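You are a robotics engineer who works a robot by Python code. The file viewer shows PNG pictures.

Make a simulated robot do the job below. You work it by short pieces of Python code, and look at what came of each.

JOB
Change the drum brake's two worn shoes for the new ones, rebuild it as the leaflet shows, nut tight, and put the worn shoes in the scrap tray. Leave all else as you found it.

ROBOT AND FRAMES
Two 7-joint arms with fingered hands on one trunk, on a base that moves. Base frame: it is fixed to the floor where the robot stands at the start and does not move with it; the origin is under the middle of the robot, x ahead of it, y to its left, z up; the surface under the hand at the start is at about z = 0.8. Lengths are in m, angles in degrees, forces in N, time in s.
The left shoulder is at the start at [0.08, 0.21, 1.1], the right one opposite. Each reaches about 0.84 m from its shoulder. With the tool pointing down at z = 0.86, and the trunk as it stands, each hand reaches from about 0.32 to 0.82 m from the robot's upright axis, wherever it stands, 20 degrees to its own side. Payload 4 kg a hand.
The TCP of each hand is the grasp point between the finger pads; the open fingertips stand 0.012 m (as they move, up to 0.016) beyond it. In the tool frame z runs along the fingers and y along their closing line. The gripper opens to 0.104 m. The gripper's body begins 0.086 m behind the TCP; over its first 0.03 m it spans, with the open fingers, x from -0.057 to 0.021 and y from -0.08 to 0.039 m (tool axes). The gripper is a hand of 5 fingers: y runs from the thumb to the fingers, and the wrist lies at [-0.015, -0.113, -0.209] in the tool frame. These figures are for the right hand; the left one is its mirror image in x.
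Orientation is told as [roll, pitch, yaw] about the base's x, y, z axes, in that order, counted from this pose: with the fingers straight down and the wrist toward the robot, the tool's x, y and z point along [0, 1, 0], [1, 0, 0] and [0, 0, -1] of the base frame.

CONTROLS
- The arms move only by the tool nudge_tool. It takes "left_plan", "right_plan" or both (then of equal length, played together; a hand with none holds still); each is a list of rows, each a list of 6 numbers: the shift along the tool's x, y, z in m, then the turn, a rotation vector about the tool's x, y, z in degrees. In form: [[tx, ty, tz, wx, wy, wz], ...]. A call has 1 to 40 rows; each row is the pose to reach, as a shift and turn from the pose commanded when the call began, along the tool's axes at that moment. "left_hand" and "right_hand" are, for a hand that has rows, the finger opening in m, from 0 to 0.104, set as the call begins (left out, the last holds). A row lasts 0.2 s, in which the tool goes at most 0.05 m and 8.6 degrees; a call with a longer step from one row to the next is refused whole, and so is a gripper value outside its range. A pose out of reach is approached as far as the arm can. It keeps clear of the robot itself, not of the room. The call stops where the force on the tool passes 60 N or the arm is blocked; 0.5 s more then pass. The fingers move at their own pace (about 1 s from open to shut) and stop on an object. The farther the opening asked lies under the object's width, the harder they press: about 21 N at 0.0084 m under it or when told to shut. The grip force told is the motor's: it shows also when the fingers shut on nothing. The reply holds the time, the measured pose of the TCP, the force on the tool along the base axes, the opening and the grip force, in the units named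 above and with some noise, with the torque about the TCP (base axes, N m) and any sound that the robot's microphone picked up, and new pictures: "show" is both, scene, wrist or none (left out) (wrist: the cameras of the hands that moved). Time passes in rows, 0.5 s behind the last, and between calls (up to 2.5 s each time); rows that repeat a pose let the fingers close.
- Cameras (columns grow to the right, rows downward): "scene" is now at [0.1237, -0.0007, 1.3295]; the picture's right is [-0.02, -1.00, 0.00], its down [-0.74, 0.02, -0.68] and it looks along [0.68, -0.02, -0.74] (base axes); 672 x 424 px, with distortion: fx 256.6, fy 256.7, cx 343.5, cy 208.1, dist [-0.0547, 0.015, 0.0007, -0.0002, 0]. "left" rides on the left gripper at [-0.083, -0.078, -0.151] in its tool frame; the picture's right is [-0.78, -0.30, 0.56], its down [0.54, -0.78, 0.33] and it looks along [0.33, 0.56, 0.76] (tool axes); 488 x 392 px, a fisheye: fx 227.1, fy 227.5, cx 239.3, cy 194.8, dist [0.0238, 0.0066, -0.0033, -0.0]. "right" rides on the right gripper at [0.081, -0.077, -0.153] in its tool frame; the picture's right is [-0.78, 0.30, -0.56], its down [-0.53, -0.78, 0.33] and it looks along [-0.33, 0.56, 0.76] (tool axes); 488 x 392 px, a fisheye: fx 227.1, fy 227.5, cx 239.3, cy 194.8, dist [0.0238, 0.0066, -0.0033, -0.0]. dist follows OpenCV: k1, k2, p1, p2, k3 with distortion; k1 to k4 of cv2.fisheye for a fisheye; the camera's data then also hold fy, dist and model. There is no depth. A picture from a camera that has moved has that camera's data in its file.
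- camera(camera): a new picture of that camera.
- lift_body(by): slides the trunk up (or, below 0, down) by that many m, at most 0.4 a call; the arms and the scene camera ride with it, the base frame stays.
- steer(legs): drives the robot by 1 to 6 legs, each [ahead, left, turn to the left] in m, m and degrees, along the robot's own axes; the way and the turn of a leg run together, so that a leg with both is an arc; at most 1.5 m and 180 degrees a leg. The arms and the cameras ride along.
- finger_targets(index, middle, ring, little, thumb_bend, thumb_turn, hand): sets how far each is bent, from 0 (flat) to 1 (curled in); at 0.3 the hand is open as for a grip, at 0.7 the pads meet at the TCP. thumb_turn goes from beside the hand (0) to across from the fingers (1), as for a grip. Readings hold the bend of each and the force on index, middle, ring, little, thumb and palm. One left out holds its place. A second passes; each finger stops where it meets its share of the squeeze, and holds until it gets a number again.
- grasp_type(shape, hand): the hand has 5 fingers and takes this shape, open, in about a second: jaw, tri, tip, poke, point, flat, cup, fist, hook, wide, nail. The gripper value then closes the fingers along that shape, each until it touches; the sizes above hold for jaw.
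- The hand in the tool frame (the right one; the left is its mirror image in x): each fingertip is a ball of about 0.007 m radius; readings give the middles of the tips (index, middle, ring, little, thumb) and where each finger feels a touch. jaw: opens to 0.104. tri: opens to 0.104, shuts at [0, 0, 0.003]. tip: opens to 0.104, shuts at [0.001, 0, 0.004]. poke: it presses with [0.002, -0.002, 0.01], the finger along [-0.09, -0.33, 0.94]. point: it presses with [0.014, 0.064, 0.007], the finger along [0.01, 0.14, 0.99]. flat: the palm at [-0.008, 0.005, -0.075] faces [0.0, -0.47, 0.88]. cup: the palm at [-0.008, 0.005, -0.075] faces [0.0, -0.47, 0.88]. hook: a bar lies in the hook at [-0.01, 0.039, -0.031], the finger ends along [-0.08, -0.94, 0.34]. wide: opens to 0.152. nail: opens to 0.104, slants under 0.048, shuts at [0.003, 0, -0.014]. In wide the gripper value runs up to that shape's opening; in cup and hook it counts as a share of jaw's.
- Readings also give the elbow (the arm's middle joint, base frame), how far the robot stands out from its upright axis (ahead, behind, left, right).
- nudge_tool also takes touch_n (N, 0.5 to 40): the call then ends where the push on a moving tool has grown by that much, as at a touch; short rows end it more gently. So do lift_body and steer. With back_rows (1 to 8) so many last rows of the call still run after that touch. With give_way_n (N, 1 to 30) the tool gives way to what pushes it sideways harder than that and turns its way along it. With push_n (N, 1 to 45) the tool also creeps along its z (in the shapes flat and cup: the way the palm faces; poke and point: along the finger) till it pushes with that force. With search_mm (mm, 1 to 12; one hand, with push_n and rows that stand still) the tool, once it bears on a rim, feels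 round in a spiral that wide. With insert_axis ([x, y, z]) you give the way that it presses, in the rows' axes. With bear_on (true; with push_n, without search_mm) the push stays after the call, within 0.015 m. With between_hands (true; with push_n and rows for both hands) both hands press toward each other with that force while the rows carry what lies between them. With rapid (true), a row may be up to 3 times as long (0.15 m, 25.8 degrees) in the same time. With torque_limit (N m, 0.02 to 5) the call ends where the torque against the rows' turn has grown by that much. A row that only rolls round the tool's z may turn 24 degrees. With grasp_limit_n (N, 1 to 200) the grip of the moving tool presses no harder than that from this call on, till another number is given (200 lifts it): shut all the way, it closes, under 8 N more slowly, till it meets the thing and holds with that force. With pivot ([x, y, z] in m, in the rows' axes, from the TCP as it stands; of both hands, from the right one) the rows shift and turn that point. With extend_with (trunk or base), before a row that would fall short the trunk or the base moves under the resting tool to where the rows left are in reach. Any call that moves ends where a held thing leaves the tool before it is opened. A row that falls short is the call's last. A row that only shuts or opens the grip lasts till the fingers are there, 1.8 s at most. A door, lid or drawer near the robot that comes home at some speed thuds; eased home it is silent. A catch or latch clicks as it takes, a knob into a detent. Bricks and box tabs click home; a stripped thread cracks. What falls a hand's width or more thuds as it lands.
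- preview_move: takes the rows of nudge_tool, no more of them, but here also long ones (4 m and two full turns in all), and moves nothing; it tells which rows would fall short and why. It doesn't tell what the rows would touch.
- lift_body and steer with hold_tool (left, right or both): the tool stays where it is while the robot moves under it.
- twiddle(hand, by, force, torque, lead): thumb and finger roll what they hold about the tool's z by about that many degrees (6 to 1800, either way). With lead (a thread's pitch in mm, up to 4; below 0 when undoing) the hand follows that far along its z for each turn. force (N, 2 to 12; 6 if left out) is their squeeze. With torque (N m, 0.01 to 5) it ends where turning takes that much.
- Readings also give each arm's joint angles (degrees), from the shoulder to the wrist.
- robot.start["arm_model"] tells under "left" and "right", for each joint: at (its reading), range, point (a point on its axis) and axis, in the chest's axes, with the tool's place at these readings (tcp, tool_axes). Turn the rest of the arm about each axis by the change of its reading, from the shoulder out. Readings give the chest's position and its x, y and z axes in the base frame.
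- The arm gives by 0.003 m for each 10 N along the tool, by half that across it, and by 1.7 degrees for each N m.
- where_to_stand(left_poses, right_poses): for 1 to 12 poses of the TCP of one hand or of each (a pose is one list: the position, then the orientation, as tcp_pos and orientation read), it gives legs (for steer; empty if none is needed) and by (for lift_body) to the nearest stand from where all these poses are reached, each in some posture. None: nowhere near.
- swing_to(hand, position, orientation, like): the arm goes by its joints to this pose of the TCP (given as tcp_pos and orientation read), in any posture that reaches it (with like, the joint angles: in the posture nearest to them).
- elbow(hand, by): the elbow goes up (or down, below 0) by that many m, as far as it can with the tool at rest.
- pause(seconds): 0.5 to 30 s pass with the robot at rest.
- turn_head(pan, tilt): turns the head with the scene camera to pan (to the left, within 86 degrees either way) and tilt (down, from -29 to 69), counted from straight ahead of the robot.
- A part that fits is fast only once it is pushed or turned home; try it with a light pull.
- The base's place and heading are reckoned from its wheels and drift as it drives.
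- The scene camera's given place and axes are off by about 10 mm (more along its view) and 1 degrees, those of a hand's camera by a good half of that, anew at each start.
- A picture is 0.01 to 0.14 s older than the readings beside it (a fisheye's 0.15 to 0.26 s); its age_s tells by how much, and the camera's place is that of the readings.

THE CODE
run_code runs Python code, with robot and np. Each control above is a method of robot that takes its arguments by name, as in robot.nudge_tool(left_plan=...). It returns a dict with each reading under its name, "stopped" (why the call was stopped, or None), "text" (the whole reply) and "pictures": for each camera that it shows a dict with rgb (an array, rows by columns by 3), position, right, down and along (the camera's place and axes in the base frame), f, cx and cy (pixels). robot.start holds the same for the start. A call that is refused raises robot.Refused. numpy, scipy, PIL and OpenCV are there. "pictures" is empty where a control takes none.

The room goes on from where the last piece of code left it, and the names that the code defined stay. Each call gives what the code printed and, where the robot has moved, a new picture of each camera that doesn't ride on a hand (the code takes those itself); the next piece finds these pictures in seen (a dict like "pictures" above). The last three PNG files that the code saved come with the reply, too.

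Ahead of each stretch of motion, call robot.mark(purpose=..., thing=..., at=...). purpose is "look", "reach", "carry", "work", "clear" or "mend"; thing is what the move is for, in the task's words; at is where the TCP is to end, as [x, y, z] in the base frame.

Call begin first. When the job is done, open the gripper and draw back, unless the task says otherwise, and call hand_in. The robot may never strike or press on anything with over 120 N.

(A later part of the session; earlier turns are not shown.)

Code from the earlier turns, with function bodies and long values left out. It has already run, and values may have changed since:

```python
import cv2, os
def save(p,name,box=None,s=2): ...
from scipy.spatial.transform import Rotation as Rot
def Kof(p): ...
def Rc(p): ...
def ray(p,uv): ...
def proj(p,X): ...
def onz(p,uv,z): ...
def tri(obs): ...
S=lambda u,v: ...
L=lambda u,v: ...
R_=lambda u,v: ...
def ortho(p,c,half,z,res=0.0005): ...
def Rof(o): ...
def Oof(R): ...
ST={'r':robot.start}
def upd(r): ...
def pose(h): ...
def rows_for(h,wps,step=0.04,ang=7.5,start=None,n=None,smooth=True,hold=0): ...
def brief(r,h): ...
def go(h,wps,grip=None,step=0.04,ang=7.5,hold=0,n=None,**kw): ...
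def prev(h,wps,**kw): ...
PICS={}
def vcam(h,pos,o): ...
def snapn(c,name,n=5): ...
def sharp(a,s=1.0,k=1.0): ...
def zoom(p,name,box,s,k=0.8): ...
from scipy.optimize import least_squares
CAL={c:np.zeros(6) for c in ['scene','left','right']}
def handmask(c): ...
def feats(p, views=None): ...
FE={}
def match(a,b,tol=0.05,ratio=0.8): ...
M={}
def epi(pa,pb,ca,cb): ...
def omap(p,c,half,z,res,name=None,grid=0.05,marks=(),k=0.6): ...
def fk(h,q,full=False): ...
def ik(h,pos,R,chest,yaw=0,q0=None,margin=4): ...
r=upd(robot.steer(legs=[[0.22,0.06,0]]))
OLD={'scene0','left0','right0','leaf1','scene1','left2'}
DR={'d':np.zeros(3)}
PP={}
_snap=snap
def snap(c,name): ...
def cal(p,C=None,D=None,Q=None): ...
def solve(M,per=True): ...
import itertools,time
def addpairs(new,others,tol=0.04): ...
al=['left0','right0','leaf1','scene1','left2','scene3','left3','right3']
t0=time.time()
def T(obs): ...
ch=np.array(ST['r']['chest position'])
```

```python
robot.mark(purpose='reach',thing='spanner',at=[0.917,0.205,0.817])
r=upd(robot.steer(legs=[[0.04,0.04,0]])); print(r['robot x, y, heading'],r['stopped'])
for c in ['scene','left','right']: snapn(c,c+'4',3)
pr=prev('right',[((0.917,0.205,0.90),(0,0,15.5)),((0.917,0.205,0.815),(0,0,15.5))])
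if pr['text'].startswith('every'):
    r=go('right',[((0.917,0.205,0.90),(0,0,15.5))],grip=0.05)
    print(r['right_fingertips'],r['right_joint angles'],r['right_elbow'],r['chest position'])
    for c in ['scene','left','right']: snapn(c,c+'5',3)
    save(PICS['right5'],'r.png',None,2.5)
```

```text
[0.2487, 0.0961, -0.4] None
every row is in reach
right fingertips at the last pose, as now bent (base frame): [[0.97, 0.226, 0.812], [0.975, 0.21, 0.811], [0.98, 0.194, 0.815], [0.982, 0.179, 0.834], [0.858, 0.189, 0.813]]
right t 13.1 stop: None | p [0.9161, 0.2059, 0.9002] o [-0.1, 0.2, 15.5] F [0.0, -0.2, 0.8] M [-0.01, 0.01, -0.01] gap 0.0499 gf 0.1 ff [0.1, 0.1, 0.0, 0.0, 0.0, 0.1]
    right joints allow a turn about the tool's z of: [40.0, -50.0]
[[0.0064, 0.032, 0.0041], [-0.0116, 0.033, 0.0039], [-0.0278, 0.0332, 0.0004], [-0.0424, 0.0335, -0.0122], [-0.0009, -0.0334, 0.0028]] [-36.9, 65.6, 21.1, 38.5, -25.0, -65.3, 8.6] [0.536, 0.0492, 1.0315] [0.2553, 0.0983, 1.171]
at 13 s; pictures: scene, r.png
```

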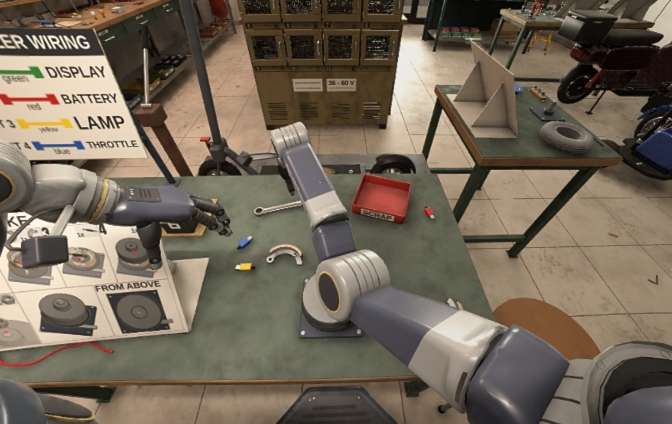

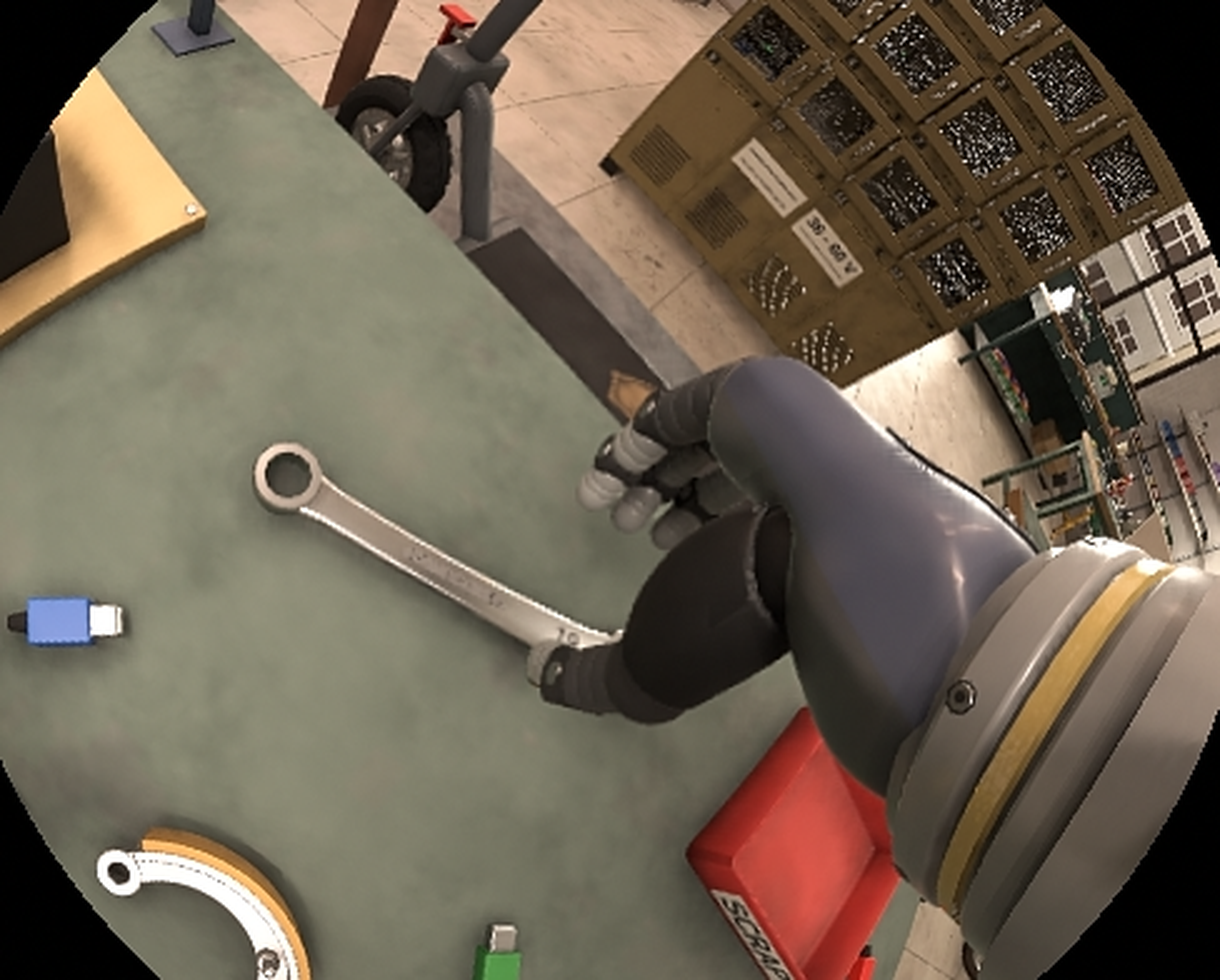

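```python
GRP={n:0 for n in OLD}; GRP.update({'scene3':1,'left3':1,'right3':1})
DR['d']=np.r_[DR['d'][:3],0,0,0]
def cal(p,C=None,D=None,Q=None):
    C=(C or CAL)[p['cam']]; q=dict(p); R=p.get('Rc')
    if R is None: R=p['Rc']=Rc(p)
    D=DR['d'] if D is None else D; Q=PP if Q is None else Q
    pos=np.array(p['position'])+R@C[3:]; M=R@cv2.Rodrigues(np.array(C[:3]))[0]
    n=p.get('name')
    if n in Q: pos=pos+Q[n][3:]; M=cv2.Rodrigues(np.array(Q[n][:3]))[0]@M
    if n in GRP:
        d=D[3*GRP[n]:3*GRP[n]+3]; Z=cv2.Rodrigues(np.array([0,0,d[2]]))[0]; pos=Z@pos+[d[0],d[1],0]; M=Z@M
    q['position']=pos; q['right'],q['down'],q['along']=M[:,0],M[:,1],M[:,2]; return q
from scipy.sparse import lil_matrix
def solve(M,maxn=160,fss=(1.5,0.5)):
    cams=['scene','left','right']; rng=np.random.default_rng(0); pre={}
    for k,m in M.items():
        if len(m)<12: continue
        if len(m)>maxn: m=m[rng.choice(len(m),maxn,replace=False)]
        pre[k]=(ray(PICS[k[0]],m[:,:2])@Rc(PICS[k[0]]),ray(PICS[k[1]],m[:,2:])@Rc(PICS[k[1]]))
    names=sorted({n for k in pre for n in k}); nd=len(DR['d']); o=18+nd
    sig=np.r_[[0.0175]*3,0.008,0.008,0.012,[0.01]*3,0.004,0.004,0.006,[0.01]*3,0.004,0.004,0.006,[0.005]*nd,np.tile([0.0015]*3+[0.0005]*3,len(names))]
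    def un(x): return {c:x[6*i:6*i+6] for i,c in enumerate(cams)},x[18:o],{n:x[o+6*i:o+6+6*i] for i,n in enumerate(names)}
    def cams_(x,only=None):
        C,D,Q=un(x); cp={}
        for n in (only or names):
            q=cal(PICS[n],C,D,Q); cp[n]=(q['position'],np.stack([q['right'],q['down'],q['along']],1))
        return cp
    def res(k,cp):
        ca,cb=pre[k]; ra=ca@cp[k[0]][1].T; rb=cb@cp[k[1]][1].T; t=cp[k[1]][0]-cp[k[0]][0]; t=t/np.linalg.norm(t)
        Tx=np.array([[0,-t[2],t[1]],[t[2],0,-t[0]],[-t[1],t[0],0]]); A=ra@Tx.T;B=rb@Tx.T
        return (A*rb).sum(1)/np.sqrt((A*A).sum(1)+(B*B).sum(1))*230
    x=np.concatenate([CAL[c] for c in cams]+[DR['d']]+[PP.get(n,np.zeros(6)) for n in names])
    ks=list(pre); off=np.r_[0,np.cumsum([len(pre[k][0]) for k in ks])]
    for fs in fss:
      for it in range(2):
        cp=cams_(x); e=np.concatenate([res(k,cp) for k in ks]); J=np.zeros((len(e),len(x)))
        for j in range(len(x)):
            y=x.copy(); y[j]+=1e-6; only=None if j<o else [names[(j-o)//6]]
            c2=dict(cp); c2.update(cams_(y,only))
            for i,k in enumerate(ks):
                if only is None or only[0] in k: J[off[i]:off[i+1],j]=(res(k,c2)-e[off[i]:off[i+1]])/1e-6
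        dx=np.zeros(len(x))
        for i2 in range(12):
            ee=e+J@dx; w=1/(1+(ee/fs)**2)/0.25; H=(J*w[:,None]).T@J+np.diag(1/sig**2)
            dx=-np.linalg.solve(H,J.T@(w*e)+x/sig**2)
        x=x+dx
    C,D,Q=un(x); CAL.update(C); DR['d']=D; PP.update(Q); sd=np.sqrt(np.diag(np.linalg.inv(H)))
    for i,c in enumerate(cams): print(c,np.degrees(CAL[c][:3]),CAL[c][3:]*1000,'sd mm',sd[6*i+3:6*i+6]*1000)
    print('drift',D,'inl',(abs(ee)<0.7).sum(),len(ee),np.median(abs(ee)),'per-pic',np.degrees(np.std([Q[n][:3] for n in names])),1000*np.std([Q[n][3:] for n in names]))
def addpairs(new,others,tol=0.02):
    for a in new:
        for b in others:
            if a==b or (a,b) in M or (b,a) in M: continue
            if np.linalg.norm(PICS[a]['position']-PICS[b]['position'])<0.03: continue
            M[a,b]=match(a,b,tol)
new=['scene4','left4','right4','right5']; al+=new
t0=time.time(); addpairs(new,al); solve(M); print(time.time()-t0)
X,e=T([(PICS['right5'],(287/2.5-.3,474/2.5-.3)),(PICS['right3'],(77/2-.25,279/2-.25)),S(961,256),L(580,273),R_(201,152)]); print('ring',X,e)
def tablez(a,b,c,half=0.05,zs=np.arange(0.795,0.825,0.001)):
    out=[]
    for z in zs:
        A=[cv2.cvtColor(ortho(cal(PICS[n]),c,half,z,0.001),cv2.COLOR_RGB2GRAY).astype(np.float32) for n in (a,b)]
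        A=[cv2.GaussianBlur(x,(0,0),1.5)-cv2.GaussianBlur(x,(0,0),8) for x in A]
        out.append(np.corrcoef(A[0].ravel(),A[1].ravel())[0,1])
    i=np.argmax(out); return round(zs[i],4),round(out[i],2)
print(tablez('right5','right0',(0.83,0.2),0.04),tablez('right5','right4',(0.99,0.28),0.04),tablez('right5','right4',(0.83,0.2),0.04),tablez('right0','right4',(0.7,-0.08)),tablez('left4','right4',(0.7,-0.08)),tablez('left0','right0',(0.7,-0.08)),tablez('left0','left4',(0.58,0.25)))
omap(PICS['right5'],(0.91,0.24),0.11,X[2],0.0002,'o.png',grid=0.02)
```

```text
scene [-0.8309  0.6524  0.1907] [18.5897  6.5602 -4.8057] sd mm [1.1367 1.774  1.53  ]
left [-0.3995 -0.2517  0.0123] [-8.1401  0.2024  7.9612] sd mm [1.155  1.1101 1.4347]
right [-0.244   0.4356  0.5316] [-1.6633  6.1081 -3.6789] sd mm [1.5896 1.6112 1.5717]
drift [-0.0021 -0.0036 -0.0001 -0.0028 -0.0009  0.0014] inl 6032 8425 0.2572089406759752 per-pic 0.08345548546701159 0.3876194252627124
37.03524827957153
ring [0.8883 0.3134 0.8127] [array([-0.1,  1. ]), array([ 0.2, -0.2]), array([-0.3,  0.1]), array([-0.1, -0. ]), array([ 0.2, -0.1])]
(np.float64(0.799), np.float64(0.82)) (np.float64(0.8), np.float64(0.91)) (np.float64(0.797), np.float64(0.78)) (np.float64(0.804), np.float64(0.89)) (np.float64(0.803), np.float64(0.79)) (np.float64(0.802), np.float64(0.85)) (np.float64(0.801), np.float64(0.84))
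at 13 s; pictures: o.png
```

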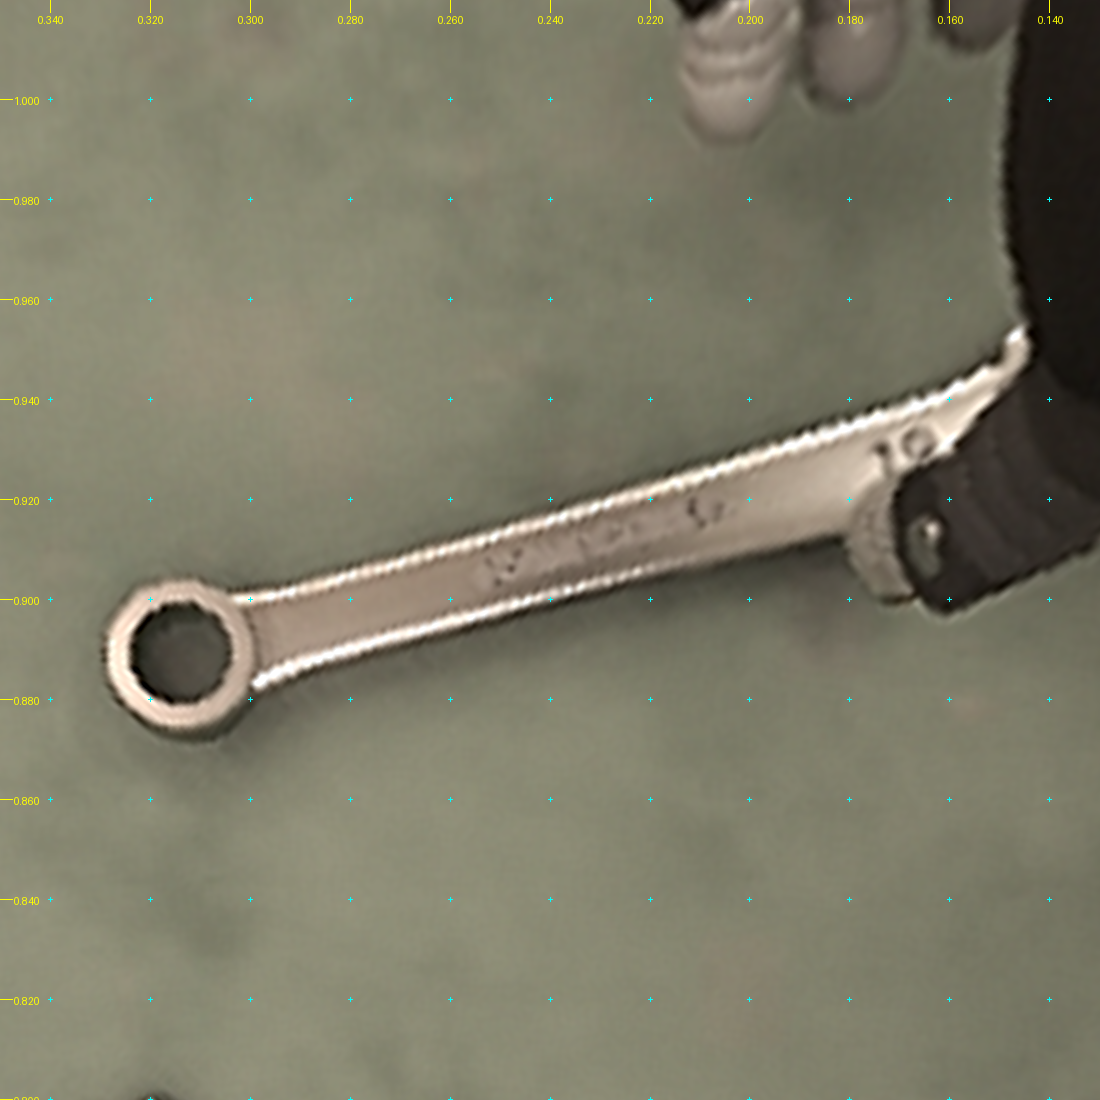

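```python
SP_HOME=(np.array([0.9185,0.205]),16.0)
r=go('right',[((0.9185,0.205,0.825),(0,0,16))],grip=0.04,step=0.03)
r=go('right',[((0.9185,0.205,0.803),(0,0,16))],step=0.003,touch_n=3)
print(r['right_fingertips'])
snapn('right','right6',2); save(PICS['right6'],'r.png',(60,100,340,330),4)
```

```text
right t 14.9 stop: None | p [0.9178, 0.2044, 0.8271] o [-0.2, -0.3, 16.0] F [-0.2, -0.2, 0.1] M [-0.01, -0.05, -0.02] gap 0.0414 gf 0.1 ff [0.0, 0.0, 0.0, 0.0, 0.1, 0.0]
    right joints allow a turn about the tool's z of: [30.0, -40.0]
right t 17.0 stop: stopped in row 8 (right hand): the force on the tool changed by as much as was asked; the commanded pose now lies on the row's line, as far along as the tool got | p [0.9193, 0.2049, 0.8129] o [0.3, -0.3, 16.0] F [-0.2, -0.6, 1.2] M [0.0, -0.01, 0.0] gap 0.0413 gf 0.0 ff [0.1, 0.3, 0.1, 0.1, 0.0, 0.0]
    right joints allow a turn about the tool's z of: [30.0, -40.0] / stopped in row 8 (right hand): the force on the tool changed by as much as was asked; the commanded pose now lies on the row's line, as far along as the tool got
[[0.0066, 0.0272, 0.0041], [-0.0115, 0.0264, 0.0038], [-0.0272, 0.0277, 0.0001], [-0.0421, 0.03, -0.0118], [0.0001, -0.0278, 0.0036]]
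at 17 s; pictures: scene, r.png
```

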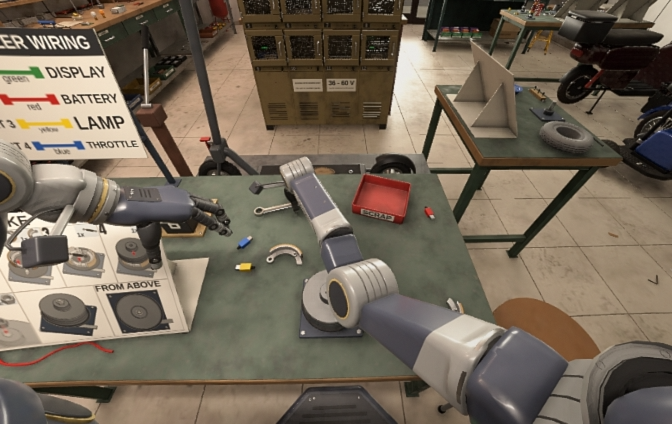

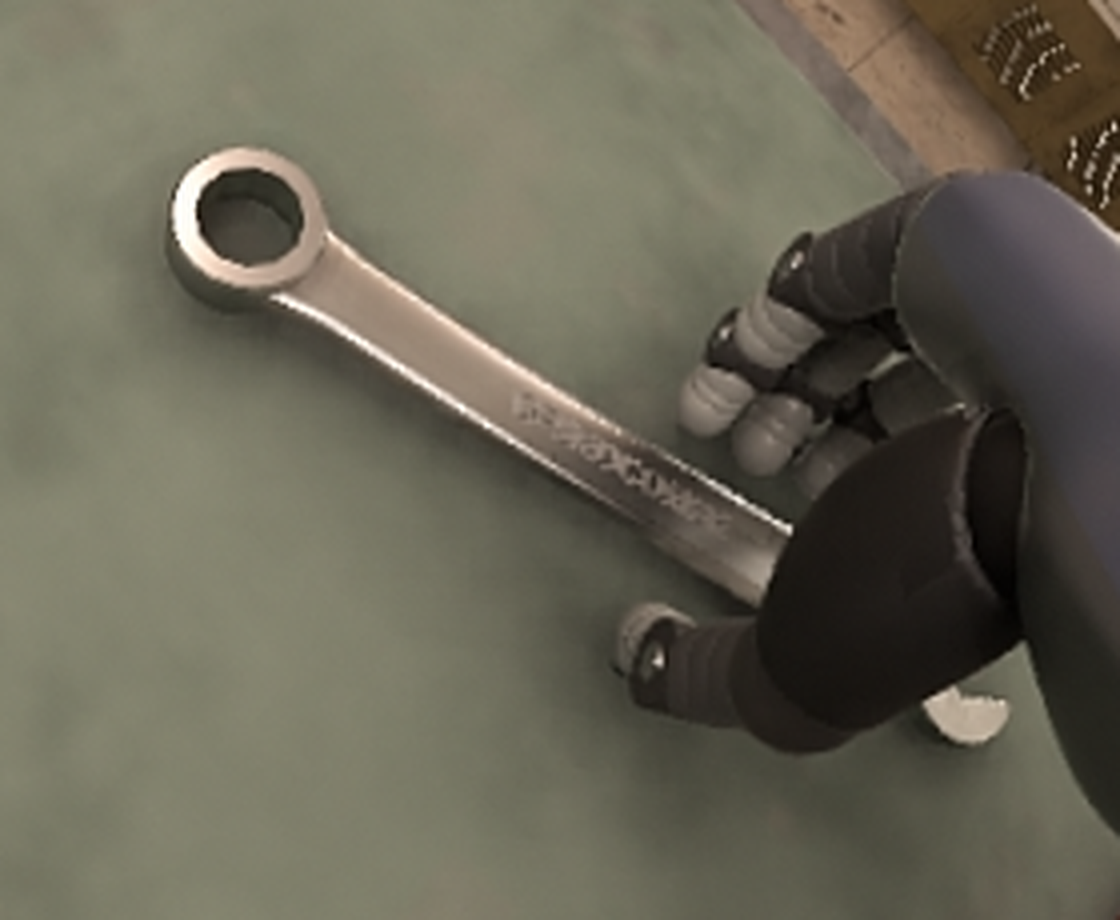

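```python
Z=[0,0,0,0,0,0]
r=upd(robot.nudge_tool(right_plan=[Z],right_hand=0.0)); brief(r,'right'); print(r['right_fingertips'])
print(r['text'])
snapn('right','right7',2); save(PICS['right7'],'r.png',(60,100,340,330),4)
```

```text
right t 17.7 stop: None | p [0.9193, 0.205, 0.8131] o [0.3, -0.3, 16.0] F [0.3, 0.3, 0.3] M [0.03, -0.03, 0.0] gap 0.0306 gf 0.1 ff [0.0, 0.8, 0.0, 0.0, 0.3, 0.0]
    right joints allow a turn about the tool's z of: [30.0, -40.0]
[[0.0064, 0.0217, 0.0037], [-0.0103, 0.0184, 0.0036], [-0.0271, 0.0197, -0.0002], [-0.0435, 0.0216, -0.0118], [0.0003, -0.0238, 0.0032]]
time_s: 17.7
left_tcp_pos: [0.6146, 0.3201, 1.038]
left_orientation: [0.1, 0.2, -55.1]
left_force: [0.5, 0.1, 0.1]
left_mean force: [-0.07, 0.07, 0.04]
left_moment: [0.03, -0.04, -0.01]
left_finger_gap: 0.1038
left_grasp_force: 0.0
left_shape: jaw
left_bend: [0.3, 0.3, 0.3, 0.3, 0.3, 0.97]
left_finger forces: [0.1, 0.1, 0.0, 0.1, 0.0, 0.0]
left_fingertips: [[-0.0061, 0.0576, 0.003], [0.011, 0.0592, 0.0044], [0.0281, 0.061, 0.0003], [0.0438, 0.0579, -0.0195], [-0.0002, -0.0586, 0.0017]]
left_joint angles: [72.9, 67.4, -52.5, 120.2, 96.0, -97.0, -12.7]
left_elbow: [0.4006, 0.569, 1.0453]
right_tcp_pos: [0.9193, 0.205, 0.8131]
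right_orientation: [0.3, -0.3, 16.0]
right_force: [0.3, 0.3, 0.3]
right_mean force: [-0.47, -0.08, 0.7]
right_moment: [0.03, -0.03, 0.0]
right_finger_gap: 0.0306
right_grasp_force: 0.1
right_shape: jaw
right_bend: [0.59, 0.6, 0.61, 0.61, 0.57, 1.0]
right_finger forces: [0.0, 0.8, 0.0, 0.0, 0.3, 0.0]
right_fingertips: [[0.0064, 0.0217, 0.0037], [-0.0103, 0.0184, 0.0036], [-0.0271, 0.0197, -0.0002], [-0.0435, 0.0216, -0.0118], [0.0003, -0.0238, 0.0032]]
right_touch: [-, [-0.0092, 0.0142, 0.0065], -, -, -]
right_joint angles: [-34.8, 61.1, 20.5, 29.2, -24.3, -51.8, 11.3]
right_elbow: [0.5344, 0.0386, 1.0083]
right joints allow a turn about the tool's z of: [30.0, -40.0]
trunk travel left (down, up): [-0.546, 0.294]
robot x, y, heading: [0.2485, 0.096, -0.4]
stands out: [0.727, 0.27, 0.552, 0.298]
chest position: [0.2548, 0.098, 1.171]
chest axes: [[1.0, -0.0022, -0.0025], [0.0022, 1.0, -0.0015], [0.0025, 0.0015, 1.0]]
head pan, tilt: [-1.3, 47.2]
at 18 s; pictures: scene, r.png
```

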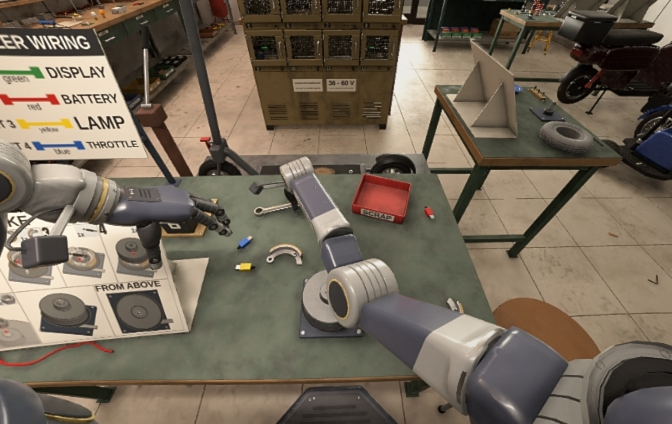

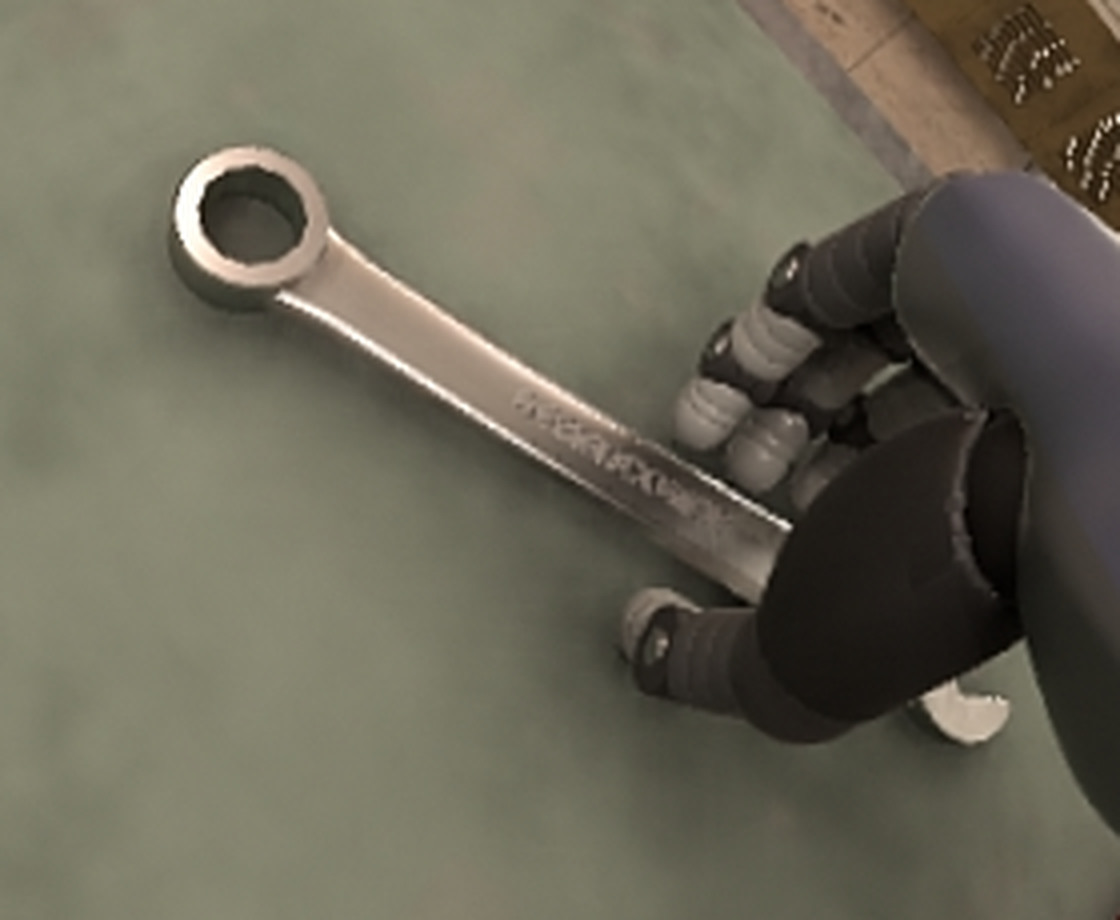

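```python
r=upd(robot.nudge_tool(right_plan=[Z]*4,right_hand=0.0)); brief(r,'right'); print(r['right_fingertips'],r.get('right_touch'))
snapn('right','right7',2); save(PICS['right7'],'r.png',(60,100,340,330),4)
```

```text
right t 19.0 stop: None | p [0.9194, 0.205, 0.8134] o [0.3, -0.4, 15.9] F [-1.3, -0.2, 2.6] M [-0.03, 0.03, 0.0] gap 0.0155 gf 4.8 ff [3.0, 0.1, 0.3, 0.0, 4.9, 0.1]
    right joints allow a turn about the tool's z of: [30.0, -40.0]
[[0.0056, 0.0136, 0.0041], [-0.0104, 0.0147, 0.0028], [-0.0268, 0.0107, 0.0], [-0.0421, 0.0109, -0.0117], [-0.0011, -0.0159, 0.0032]] [[0.0065, 0.0089, 0.0057], None, [-0.028, 0.0078, 0.0065], None, [-0.0004, -0.0114, 0.0062]]
at 19 s; pictures: scene, r.png
```

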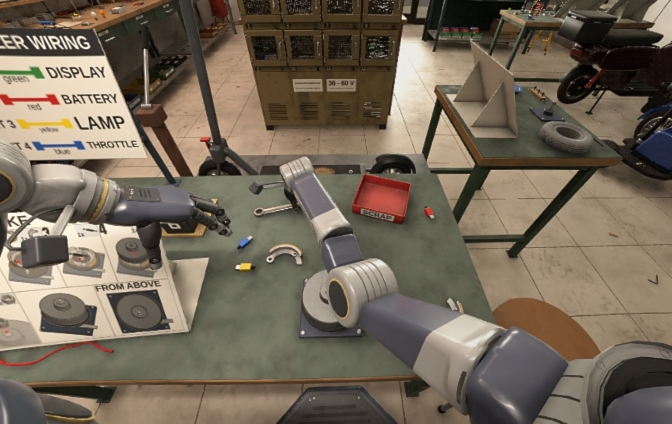

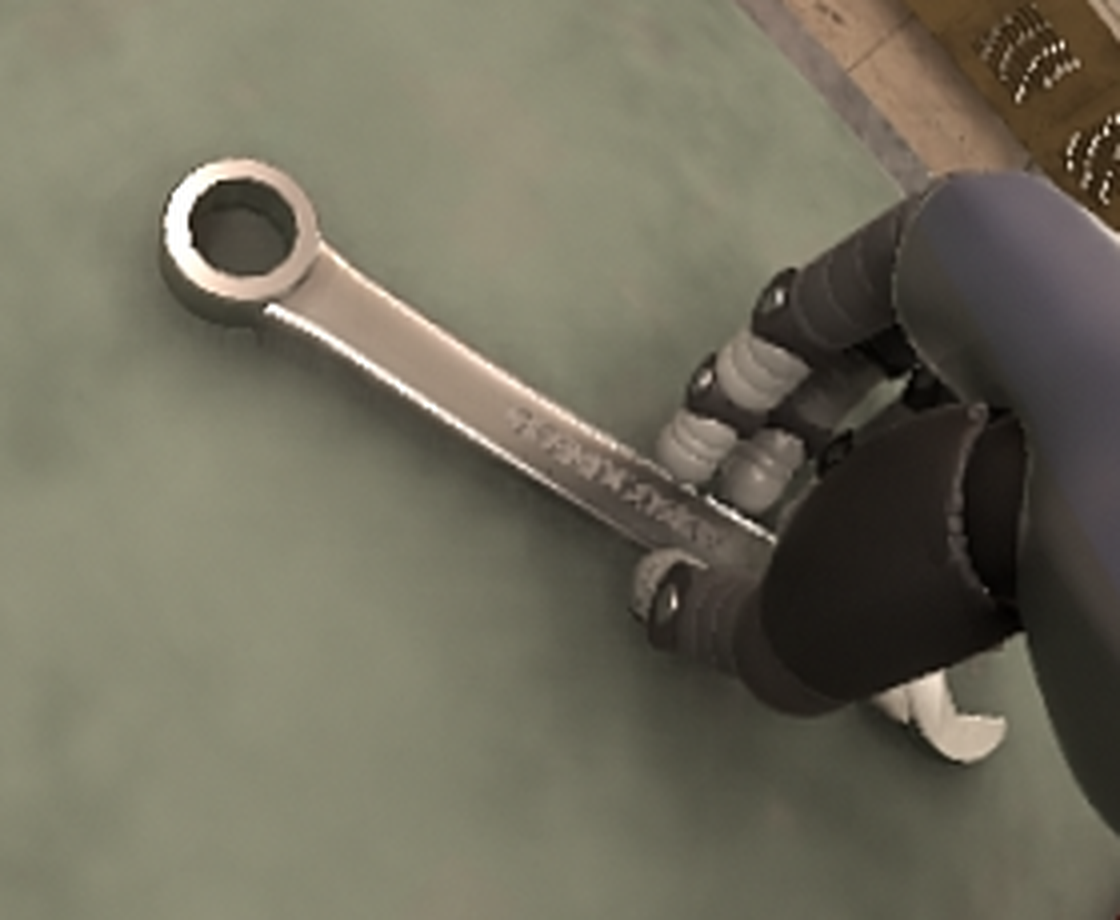

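```python
r=upd(robot.pause(seconds=0.8)); brief(r,'right'); print(r['right_fingertips'],r.get('right_touch'),r['right_bend'])
```

```text
right t 19.8 stop: None | p [0.9198, 0.2051, 0.8137] o [0.3, -0.4, 15.9] F [-0.2, -0.3, 2.7] M [0.0, -0.01, -0.03] gap 0.0156 gf 5.6 ff [3.1, 0.1, 1.0, 0.1, 4.6, 0.1]
[[0.0056, 0.0136, 0.0041], [-0.0104, 0.0147, 0.0028], [-0.0278, 0.0108, 0.0004], [-0.0421, 0.0109, -0.0117], [-0.0011, -0.0159, 0.0032]] [[0.0065, 0.0089, 0.0062], None, [-0.028, 0.0083, 0.0057], None, [0.0002, -0.0105, 0.0062]] [0.65, 0.64, 0.68, 0.69, 0.63, 1.0]
at 20 s; pictures: scene
```

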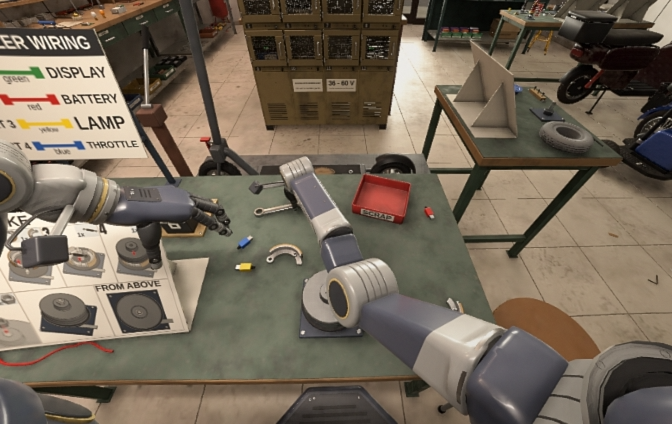

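```python
robot.mark(purpose='reach',thing='spanner',at=[0.9185,0.205,0.811])
r=upd(robot.nudge_tool(right_plan=[Z]*4,right_hand=0.024,push_n=6)); brief(r,'right'); print(r['right_fingertips'],r.get('right_touch'))
r=upd(robot.nudge_tool(right_plan=[Z]*8,right_hand=0.0,push_n=6)); brief(r,'right'); print(r['right_fingertips'],r.get('right_touch'))
snapn('right','right7',2); save(PICS['right7'],'r.png',(60,100,340,330),4)
```

```text
right t 21.6 stop: None | p [0.9198, 0.2052, 0.8134] o [0.2, 0.0, 16.0] F [-0.1, 0.5, 0.8] M [0.03, -0.02, -0.01] gap 0.0231 gf 0.1 ff [0.9, 0.1, 0.0, 0.1, 0.1, 0.0]
    right joints allow a turn about the tool's z of: [30.0, -40.0]
[[0.0059, 0.0185, 0.0047], [-0.01, 0.0183, 0.003], [-0.0272, 0.0155, 0.0006], [-0.0427, 0.015, -0.0113], [0.0005, -0.0199, 0.0028]] [[0.0093, 0.0186, 0.0117], None, None, None, None]
right t 24.2 stop: None | p [0.9199, 0.2049, 0.8123] o [0.3, -0.2, 16.1] F [-0.2, 1.0, 7.9] M [-0.05, 0.04, 0.05] gap 0.0102 gf 5.9 ff [3.4, 1.6, 3.1, 0.0, 7.3, 0.0]
    right joints allow a turn about the tool's z of: [30.0, -40.0]
[[0.0058, 0.0109, 0.0043], [-0.0106, 0.0122, 0.0039], [-0.0268, 0.0084, 0.0011], [-0.0431, 0.0072, -0.0121], [0.0003, -0.0189, 0.003]] [[0.0058, 0.0061, 0.0064], [-0.0117, 0.005, 0.0057], [-0.0276, 0.0053, 0.0061], None, [0.0006, -0.0141, 0.005]]
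at 24 s; pictures: scene, r.png
```

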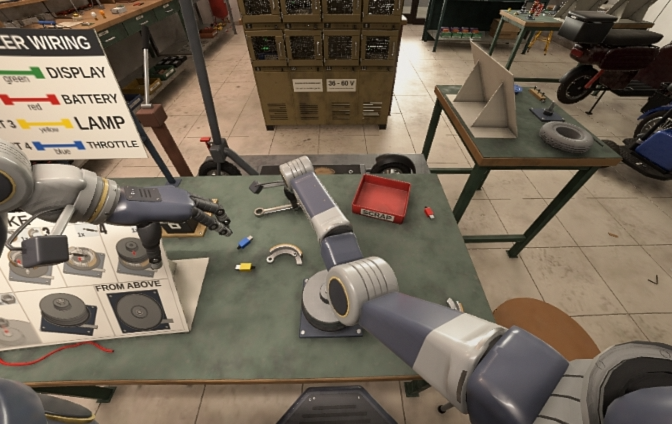

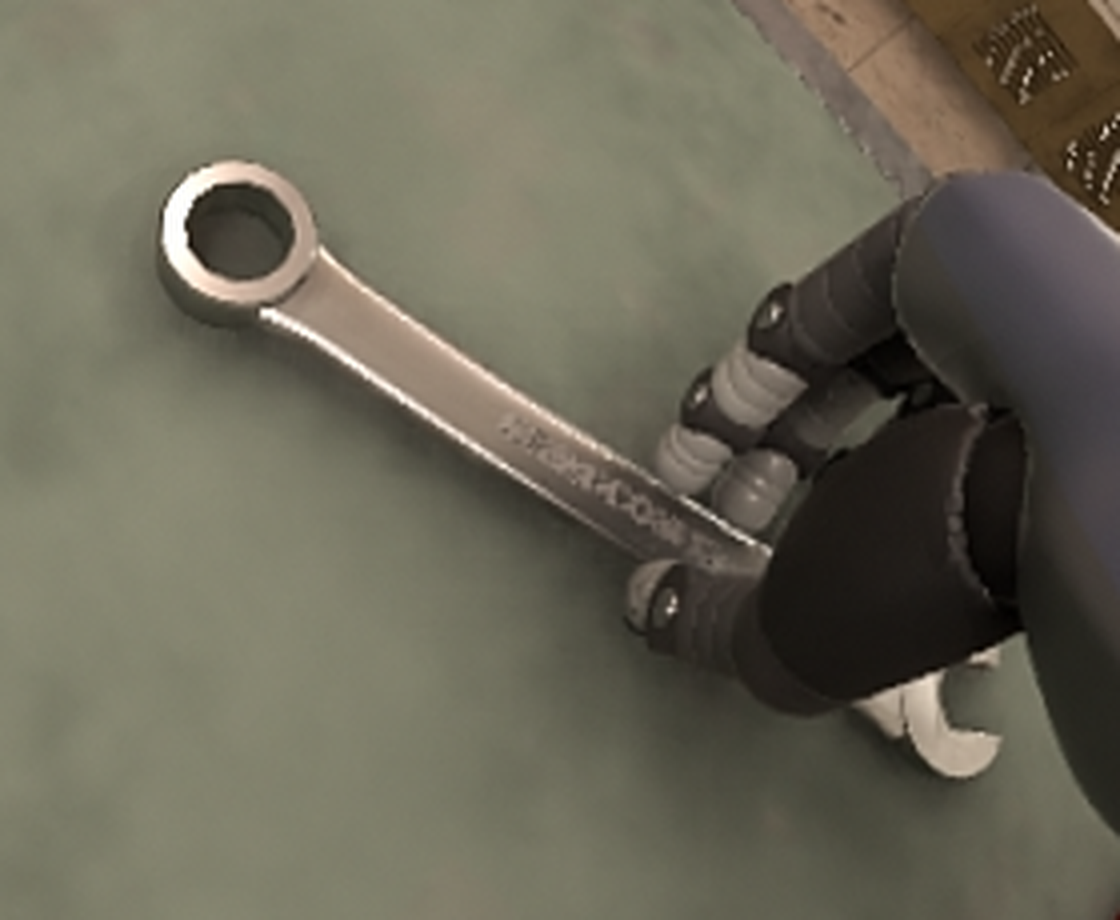

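```python
robot.mark(purpose='carry',thing='spanner',at=[0.9199,0.205,0.84])
p_,Rr=pose('right')
r=go('right',[(p_+[0,0,0.025],(0,0,16))],step=0.005,hold=1); print(r['right_fingertips'],r.get('right_touch'))
snapn('right','right8',2); save(PICS['right8'],'r.png',(60,100,340,330),4)
```

```text
right t 25.5 stop: stopped in row 5 (right hand): the held thing left the tool; the commanded pose is now the measured one | p [0.9205, 0.2058, 0.8228] o [0.2, 0.0, 16.0] F [0.5, -0.5, 0.2] M [-0.02, -0.02, 0.04] gap 0.0002 gf 6.5 ff [0.0, 0.0, 0.0, 0.0, 0.0, 0.0]
    right joints allow a turn about the tool's z of: [30.0, -40.0] / stopped in row 5 (right hand): the held thing left the tool; the commanded pose is now the measured one
[[0.0064, 0.0035, 0.005], [-0.0105, 0.0041, 0.0041], [-0.027, 0.0045, 0.0001], [-0.0433, 0.0057, -0.0124], [-0.0006, -0.009, 0.0036]] None
at 26 s; pictures: scene, r.png
```

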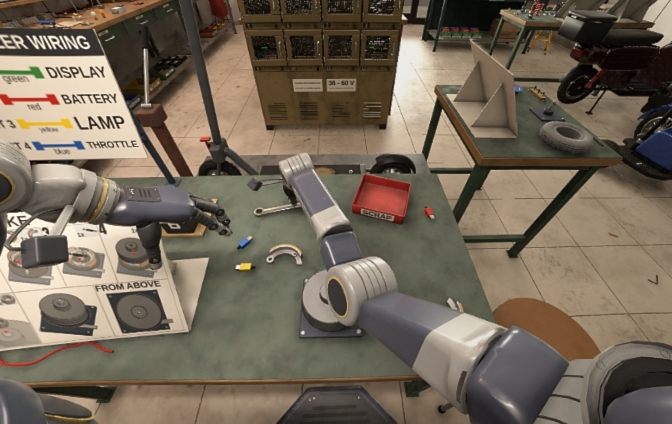

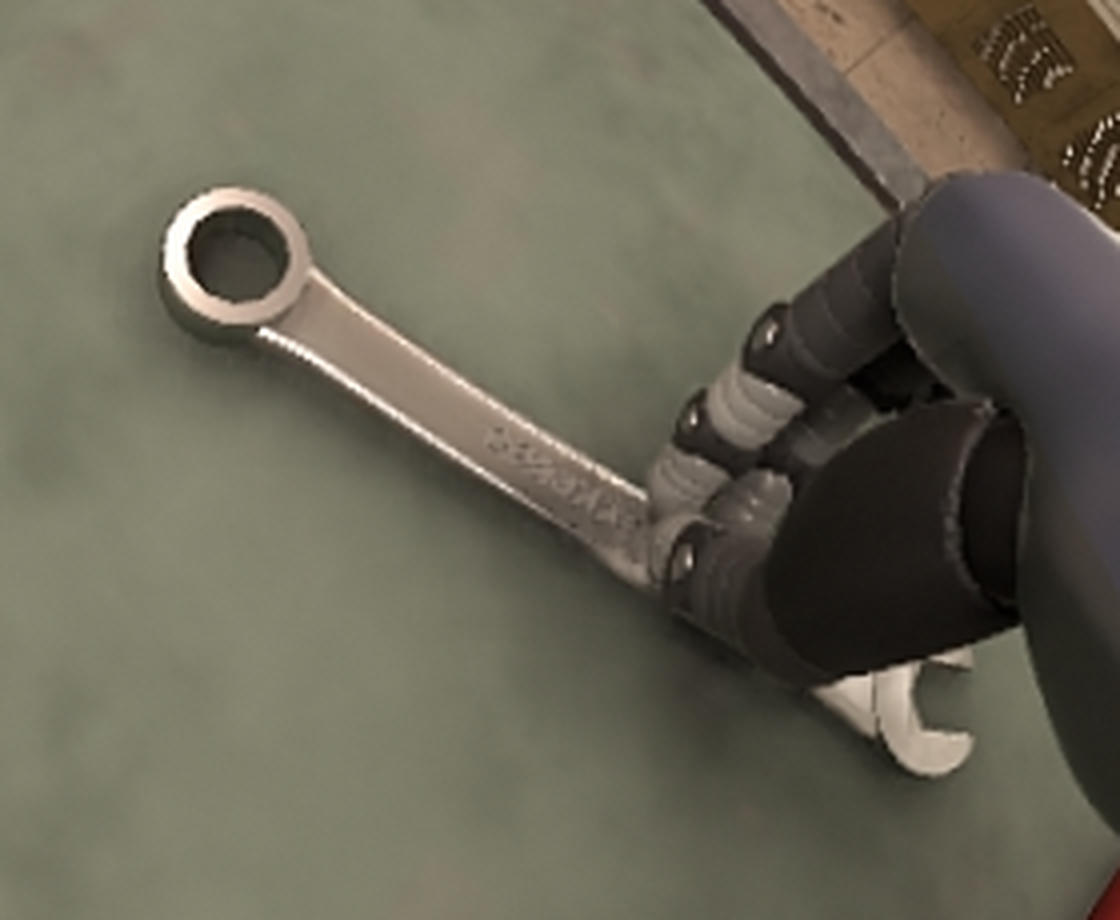

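```python
robot.mark(purpose='mend',thing='spanner',at=[0.9165,0.205,0.83])
r=go('right',[((0.9165,0.205,0.832),(0,0,16))],grip=0.03)
r=upd(robot.grasp_type(shape='nail',hand='right')); brief(r,'right'); print(r['right_fingertips'],r['right_bend'])
r=upd(robot.nudge_tool(right_plan=[Z]*3,right_hand=0.03)); brief(r,'right'); print(r['right_fingertips'],r['right_bend'])
snapn('right','right9',2); save(PICS['right9'],'r.png',(60,100,340,330),4)
omap(PICS['right9'],(0.91,0.24),0.11,0.808,0.0002,'o.png',grid=0.02)
```

```text
right t 26.2 stop: None | p [0.9143, 0.2037, 0.8321] o [0.2, 0.0, 16.0] F [0.8, 0.4, 0.1] M [0.04, -0.03, -0.02] gap 0.0233 gf 0.1 ff [0.0, 0.0, 0.0, 0.0, 0.1, 0.0]
    right joints allow a turn about the tool's z of: [40.0, -50.0]
right t 27.2 stop: None | p [0.9146, 0.2039, 0.8323] o [0.2, 0.0, 16.0] F [-0.4, 0.0, -0.2] M [0.0, -0.03, 0.0] gap 0.0923 gf 0.0 ff [0.0, 0.0, 0.0, 0.0, 0.0, 0.0]
[[0.0014, 0.0568, 0.0019], [-0.0084, -0.0049, -0.0434], [-0.0253, -0.0069, -0.0519], [-0.0372, -0.0093, -0.0589], [0.0002, -0.0588, 0.0018]] [0.32, 0.91, 0.93, 0.94, 0.33, 1.0]
right t 29.6 stop: None | p [0.9146, 0.2039, 0.8322] o [0.2, 0.0, 16.0] F [0.5, 0.0, 0.4] M [-0.02, 0.0, 0.0] gap 0.0295 gf 0.1 ff [0.1, 0.0, 0.0, 0.1, 0.0, 0.0]
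    right joints allow a turn about the tool's z of: [40.0, -50.0]
[[0.002, 0.0218, -0.0135], [-0.0096, -0.0032, -0.0473], [-0.0254, -0.0073, -0.0559], [-0.0359, -0.0079, -0.0612], [0.0017, -0.0226, -0.015]] [0.7, 0.93, 0.95, 0.96, 0.5, 1.0]
at 30 s; pictures: scene, r.png, o.png
```

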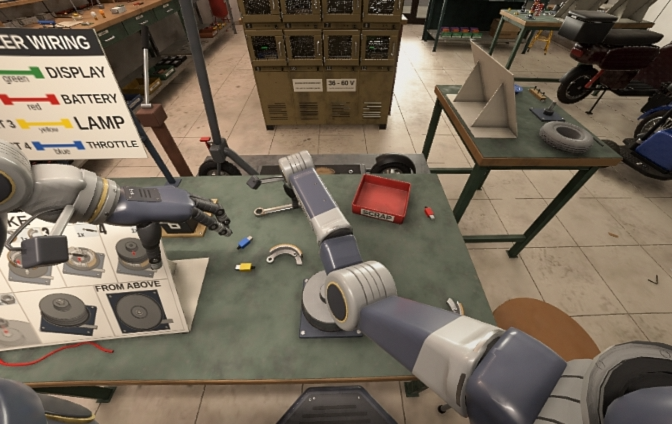

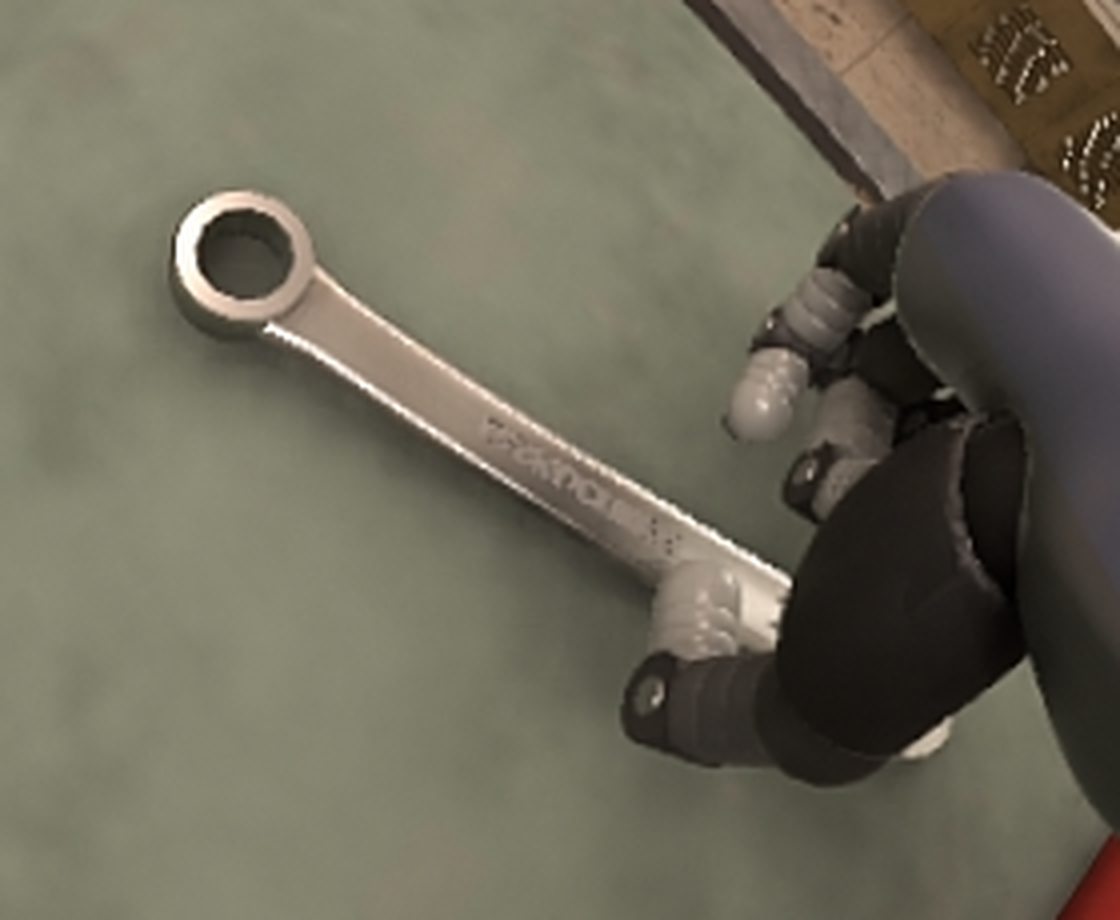

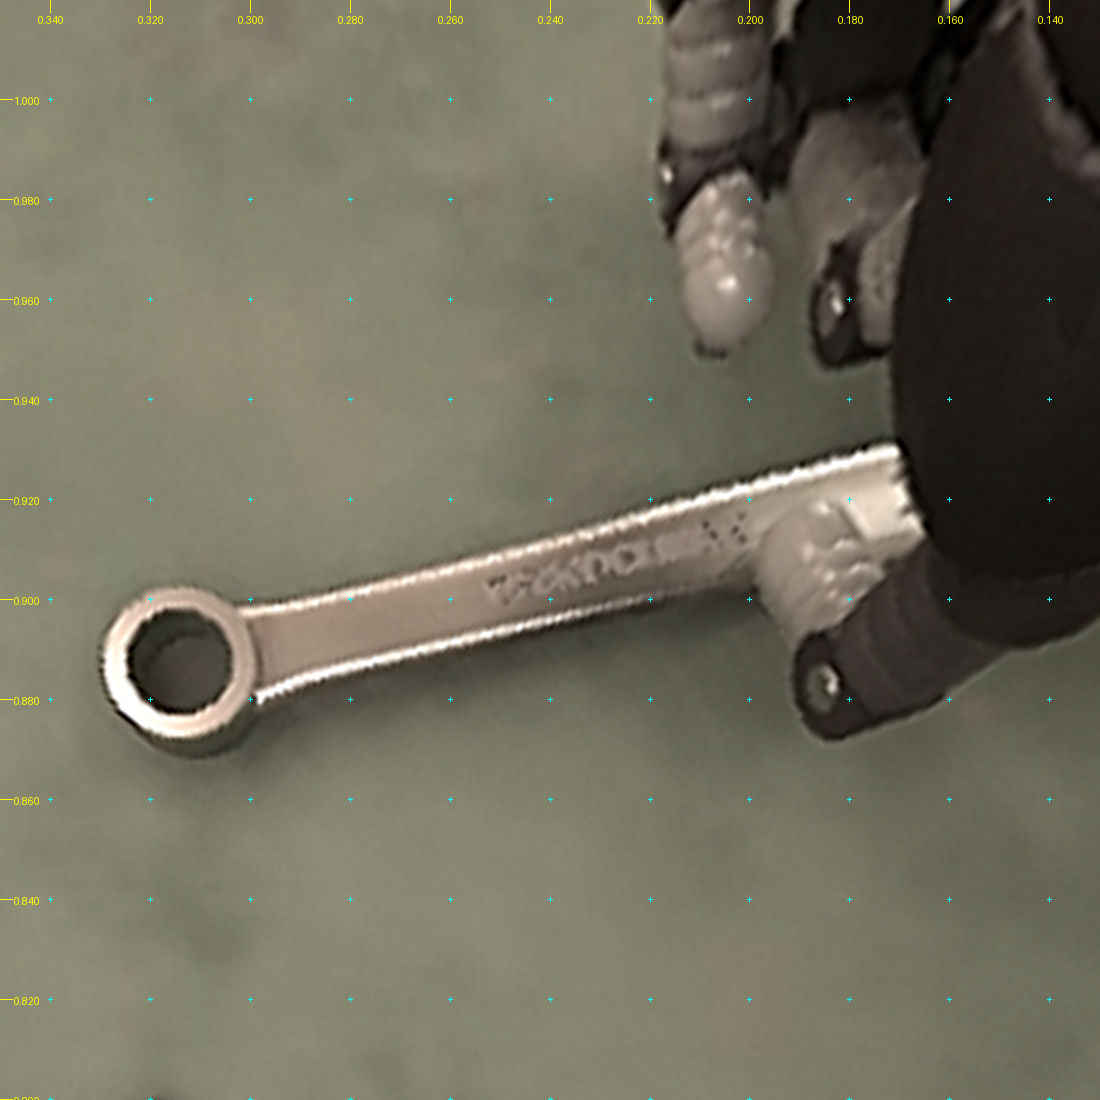

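```python
r=go('right',[((0.9128,0.2062,0.800),(0,0,14.5))],step=0.015)
r=upd(robot.nudge_tool(right_plan=[Z]*4,push_n=3)); brief(r,'right'); print(r['right_fingertips'],r.get('right_touch'))
if r['right_force'][2]<1.5:
    r=upd(robot.nudge_tool(right_plan=[Z]*3,push_n=3)); brief(r,'right'); print(r['right_fingertips'],r.get('right_touch'))
r=upd(robot.nudge_tool(right_plan=[Z]*8,right_hand=0.0,push_n=3,grasp_limit_n=10)); brief(r,'right'); print(r['right_fingertips'],r.get('right_touch'))
snapn('right','right10',2); save(PICS['right10'],'r.png',(60,100,340,330),4)
```

```text
right t 30.7 stop: None | p [0.9132, 0.206, 0.7985] o [0.1, 0.1, 14.4] F [-0.1, 0.2, 0.6] M [0.02, 0.01, -0.01] gap 0.0295 gf 0.1 ff [0.0, 0.1, 0.0, 0.0, 0.1, 0.0]
    right joints allow a turn about the tool's z of: [30.0, -40.0]
right t 31.8 stop: None | p [0.9129, 0.2067, 0.7939] o [0.1, 0.1, 14.4] F [-0.4, 0.2, -0.1] M [0.0, -0.03, -0.02] gap 0.0296 gf 0.1 ff [0.9, 0.0, 0.0, 0.1, 0.0, 0.0]
    right joints allow a turn about the tool's z of: [30.0, -40.0]
[[0.0028, 0.0216, -0.0144], [-0.0096, -0.0032, -0.0473], [-0.0254, -0.0073, -0.0559], [-0.0359, -0.0079, -0.0612], [0.0017, -0.0226, -0.015]] [[0.0055, 0.0183, -0.0066], None, None, None, None]
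right t 32.5 stop: None | p [0.914, 0.2073, 0.7941] o [0.1, 0.0, 14.4] F [1.2, -1.4, 2.9] M [0.05, -0.08, -0.02] gap 0.0305 gf 0.0 ff [2.5, 0.0, 0.0, 0.0, 0.0, 0.0]
    right joints allow a turn about the tool's z of: [30.0, -40.0]
[[0.0028, 0.0216, -0.0144], [-0.0096, -0.0032, -0.0473], [-0.0254, -0.0073, -0.0559], [-0.0359, -0.0079, -0.0612], [0.0017, -0.0226, -0.015]] [[0.0056, 0.0182, -0.0071], None, None, None, None]
right t 35.0 stop: None | p [0.9129, 0.207, 0.792] o [0.1, 0.1, 14.4] F [0.4, -0.1, 2.1] M [0.06, -0.05, 0.0] gap 0.0174 gf 9.9 ff [8.2, 0.0, 0.0, 0.0, 7.8, 0.1]
    right joints allow a turn about the tool's z of: [30.0, -40.0]
[[0.0026, 0.0158, -0.0151], [-0.0094, -0.0039, -0.0581], [-0.0245, -0.006, -0.0642], [-0.0365, -0.0069, -0.0695], [0.0027, -0.0144, -0.0166]] [[0.0038, 0.0121, -0.0126], None, None, None, [0.003, -0.009, -0.0136]]
at 35 s; pictures: scene, r.png
```

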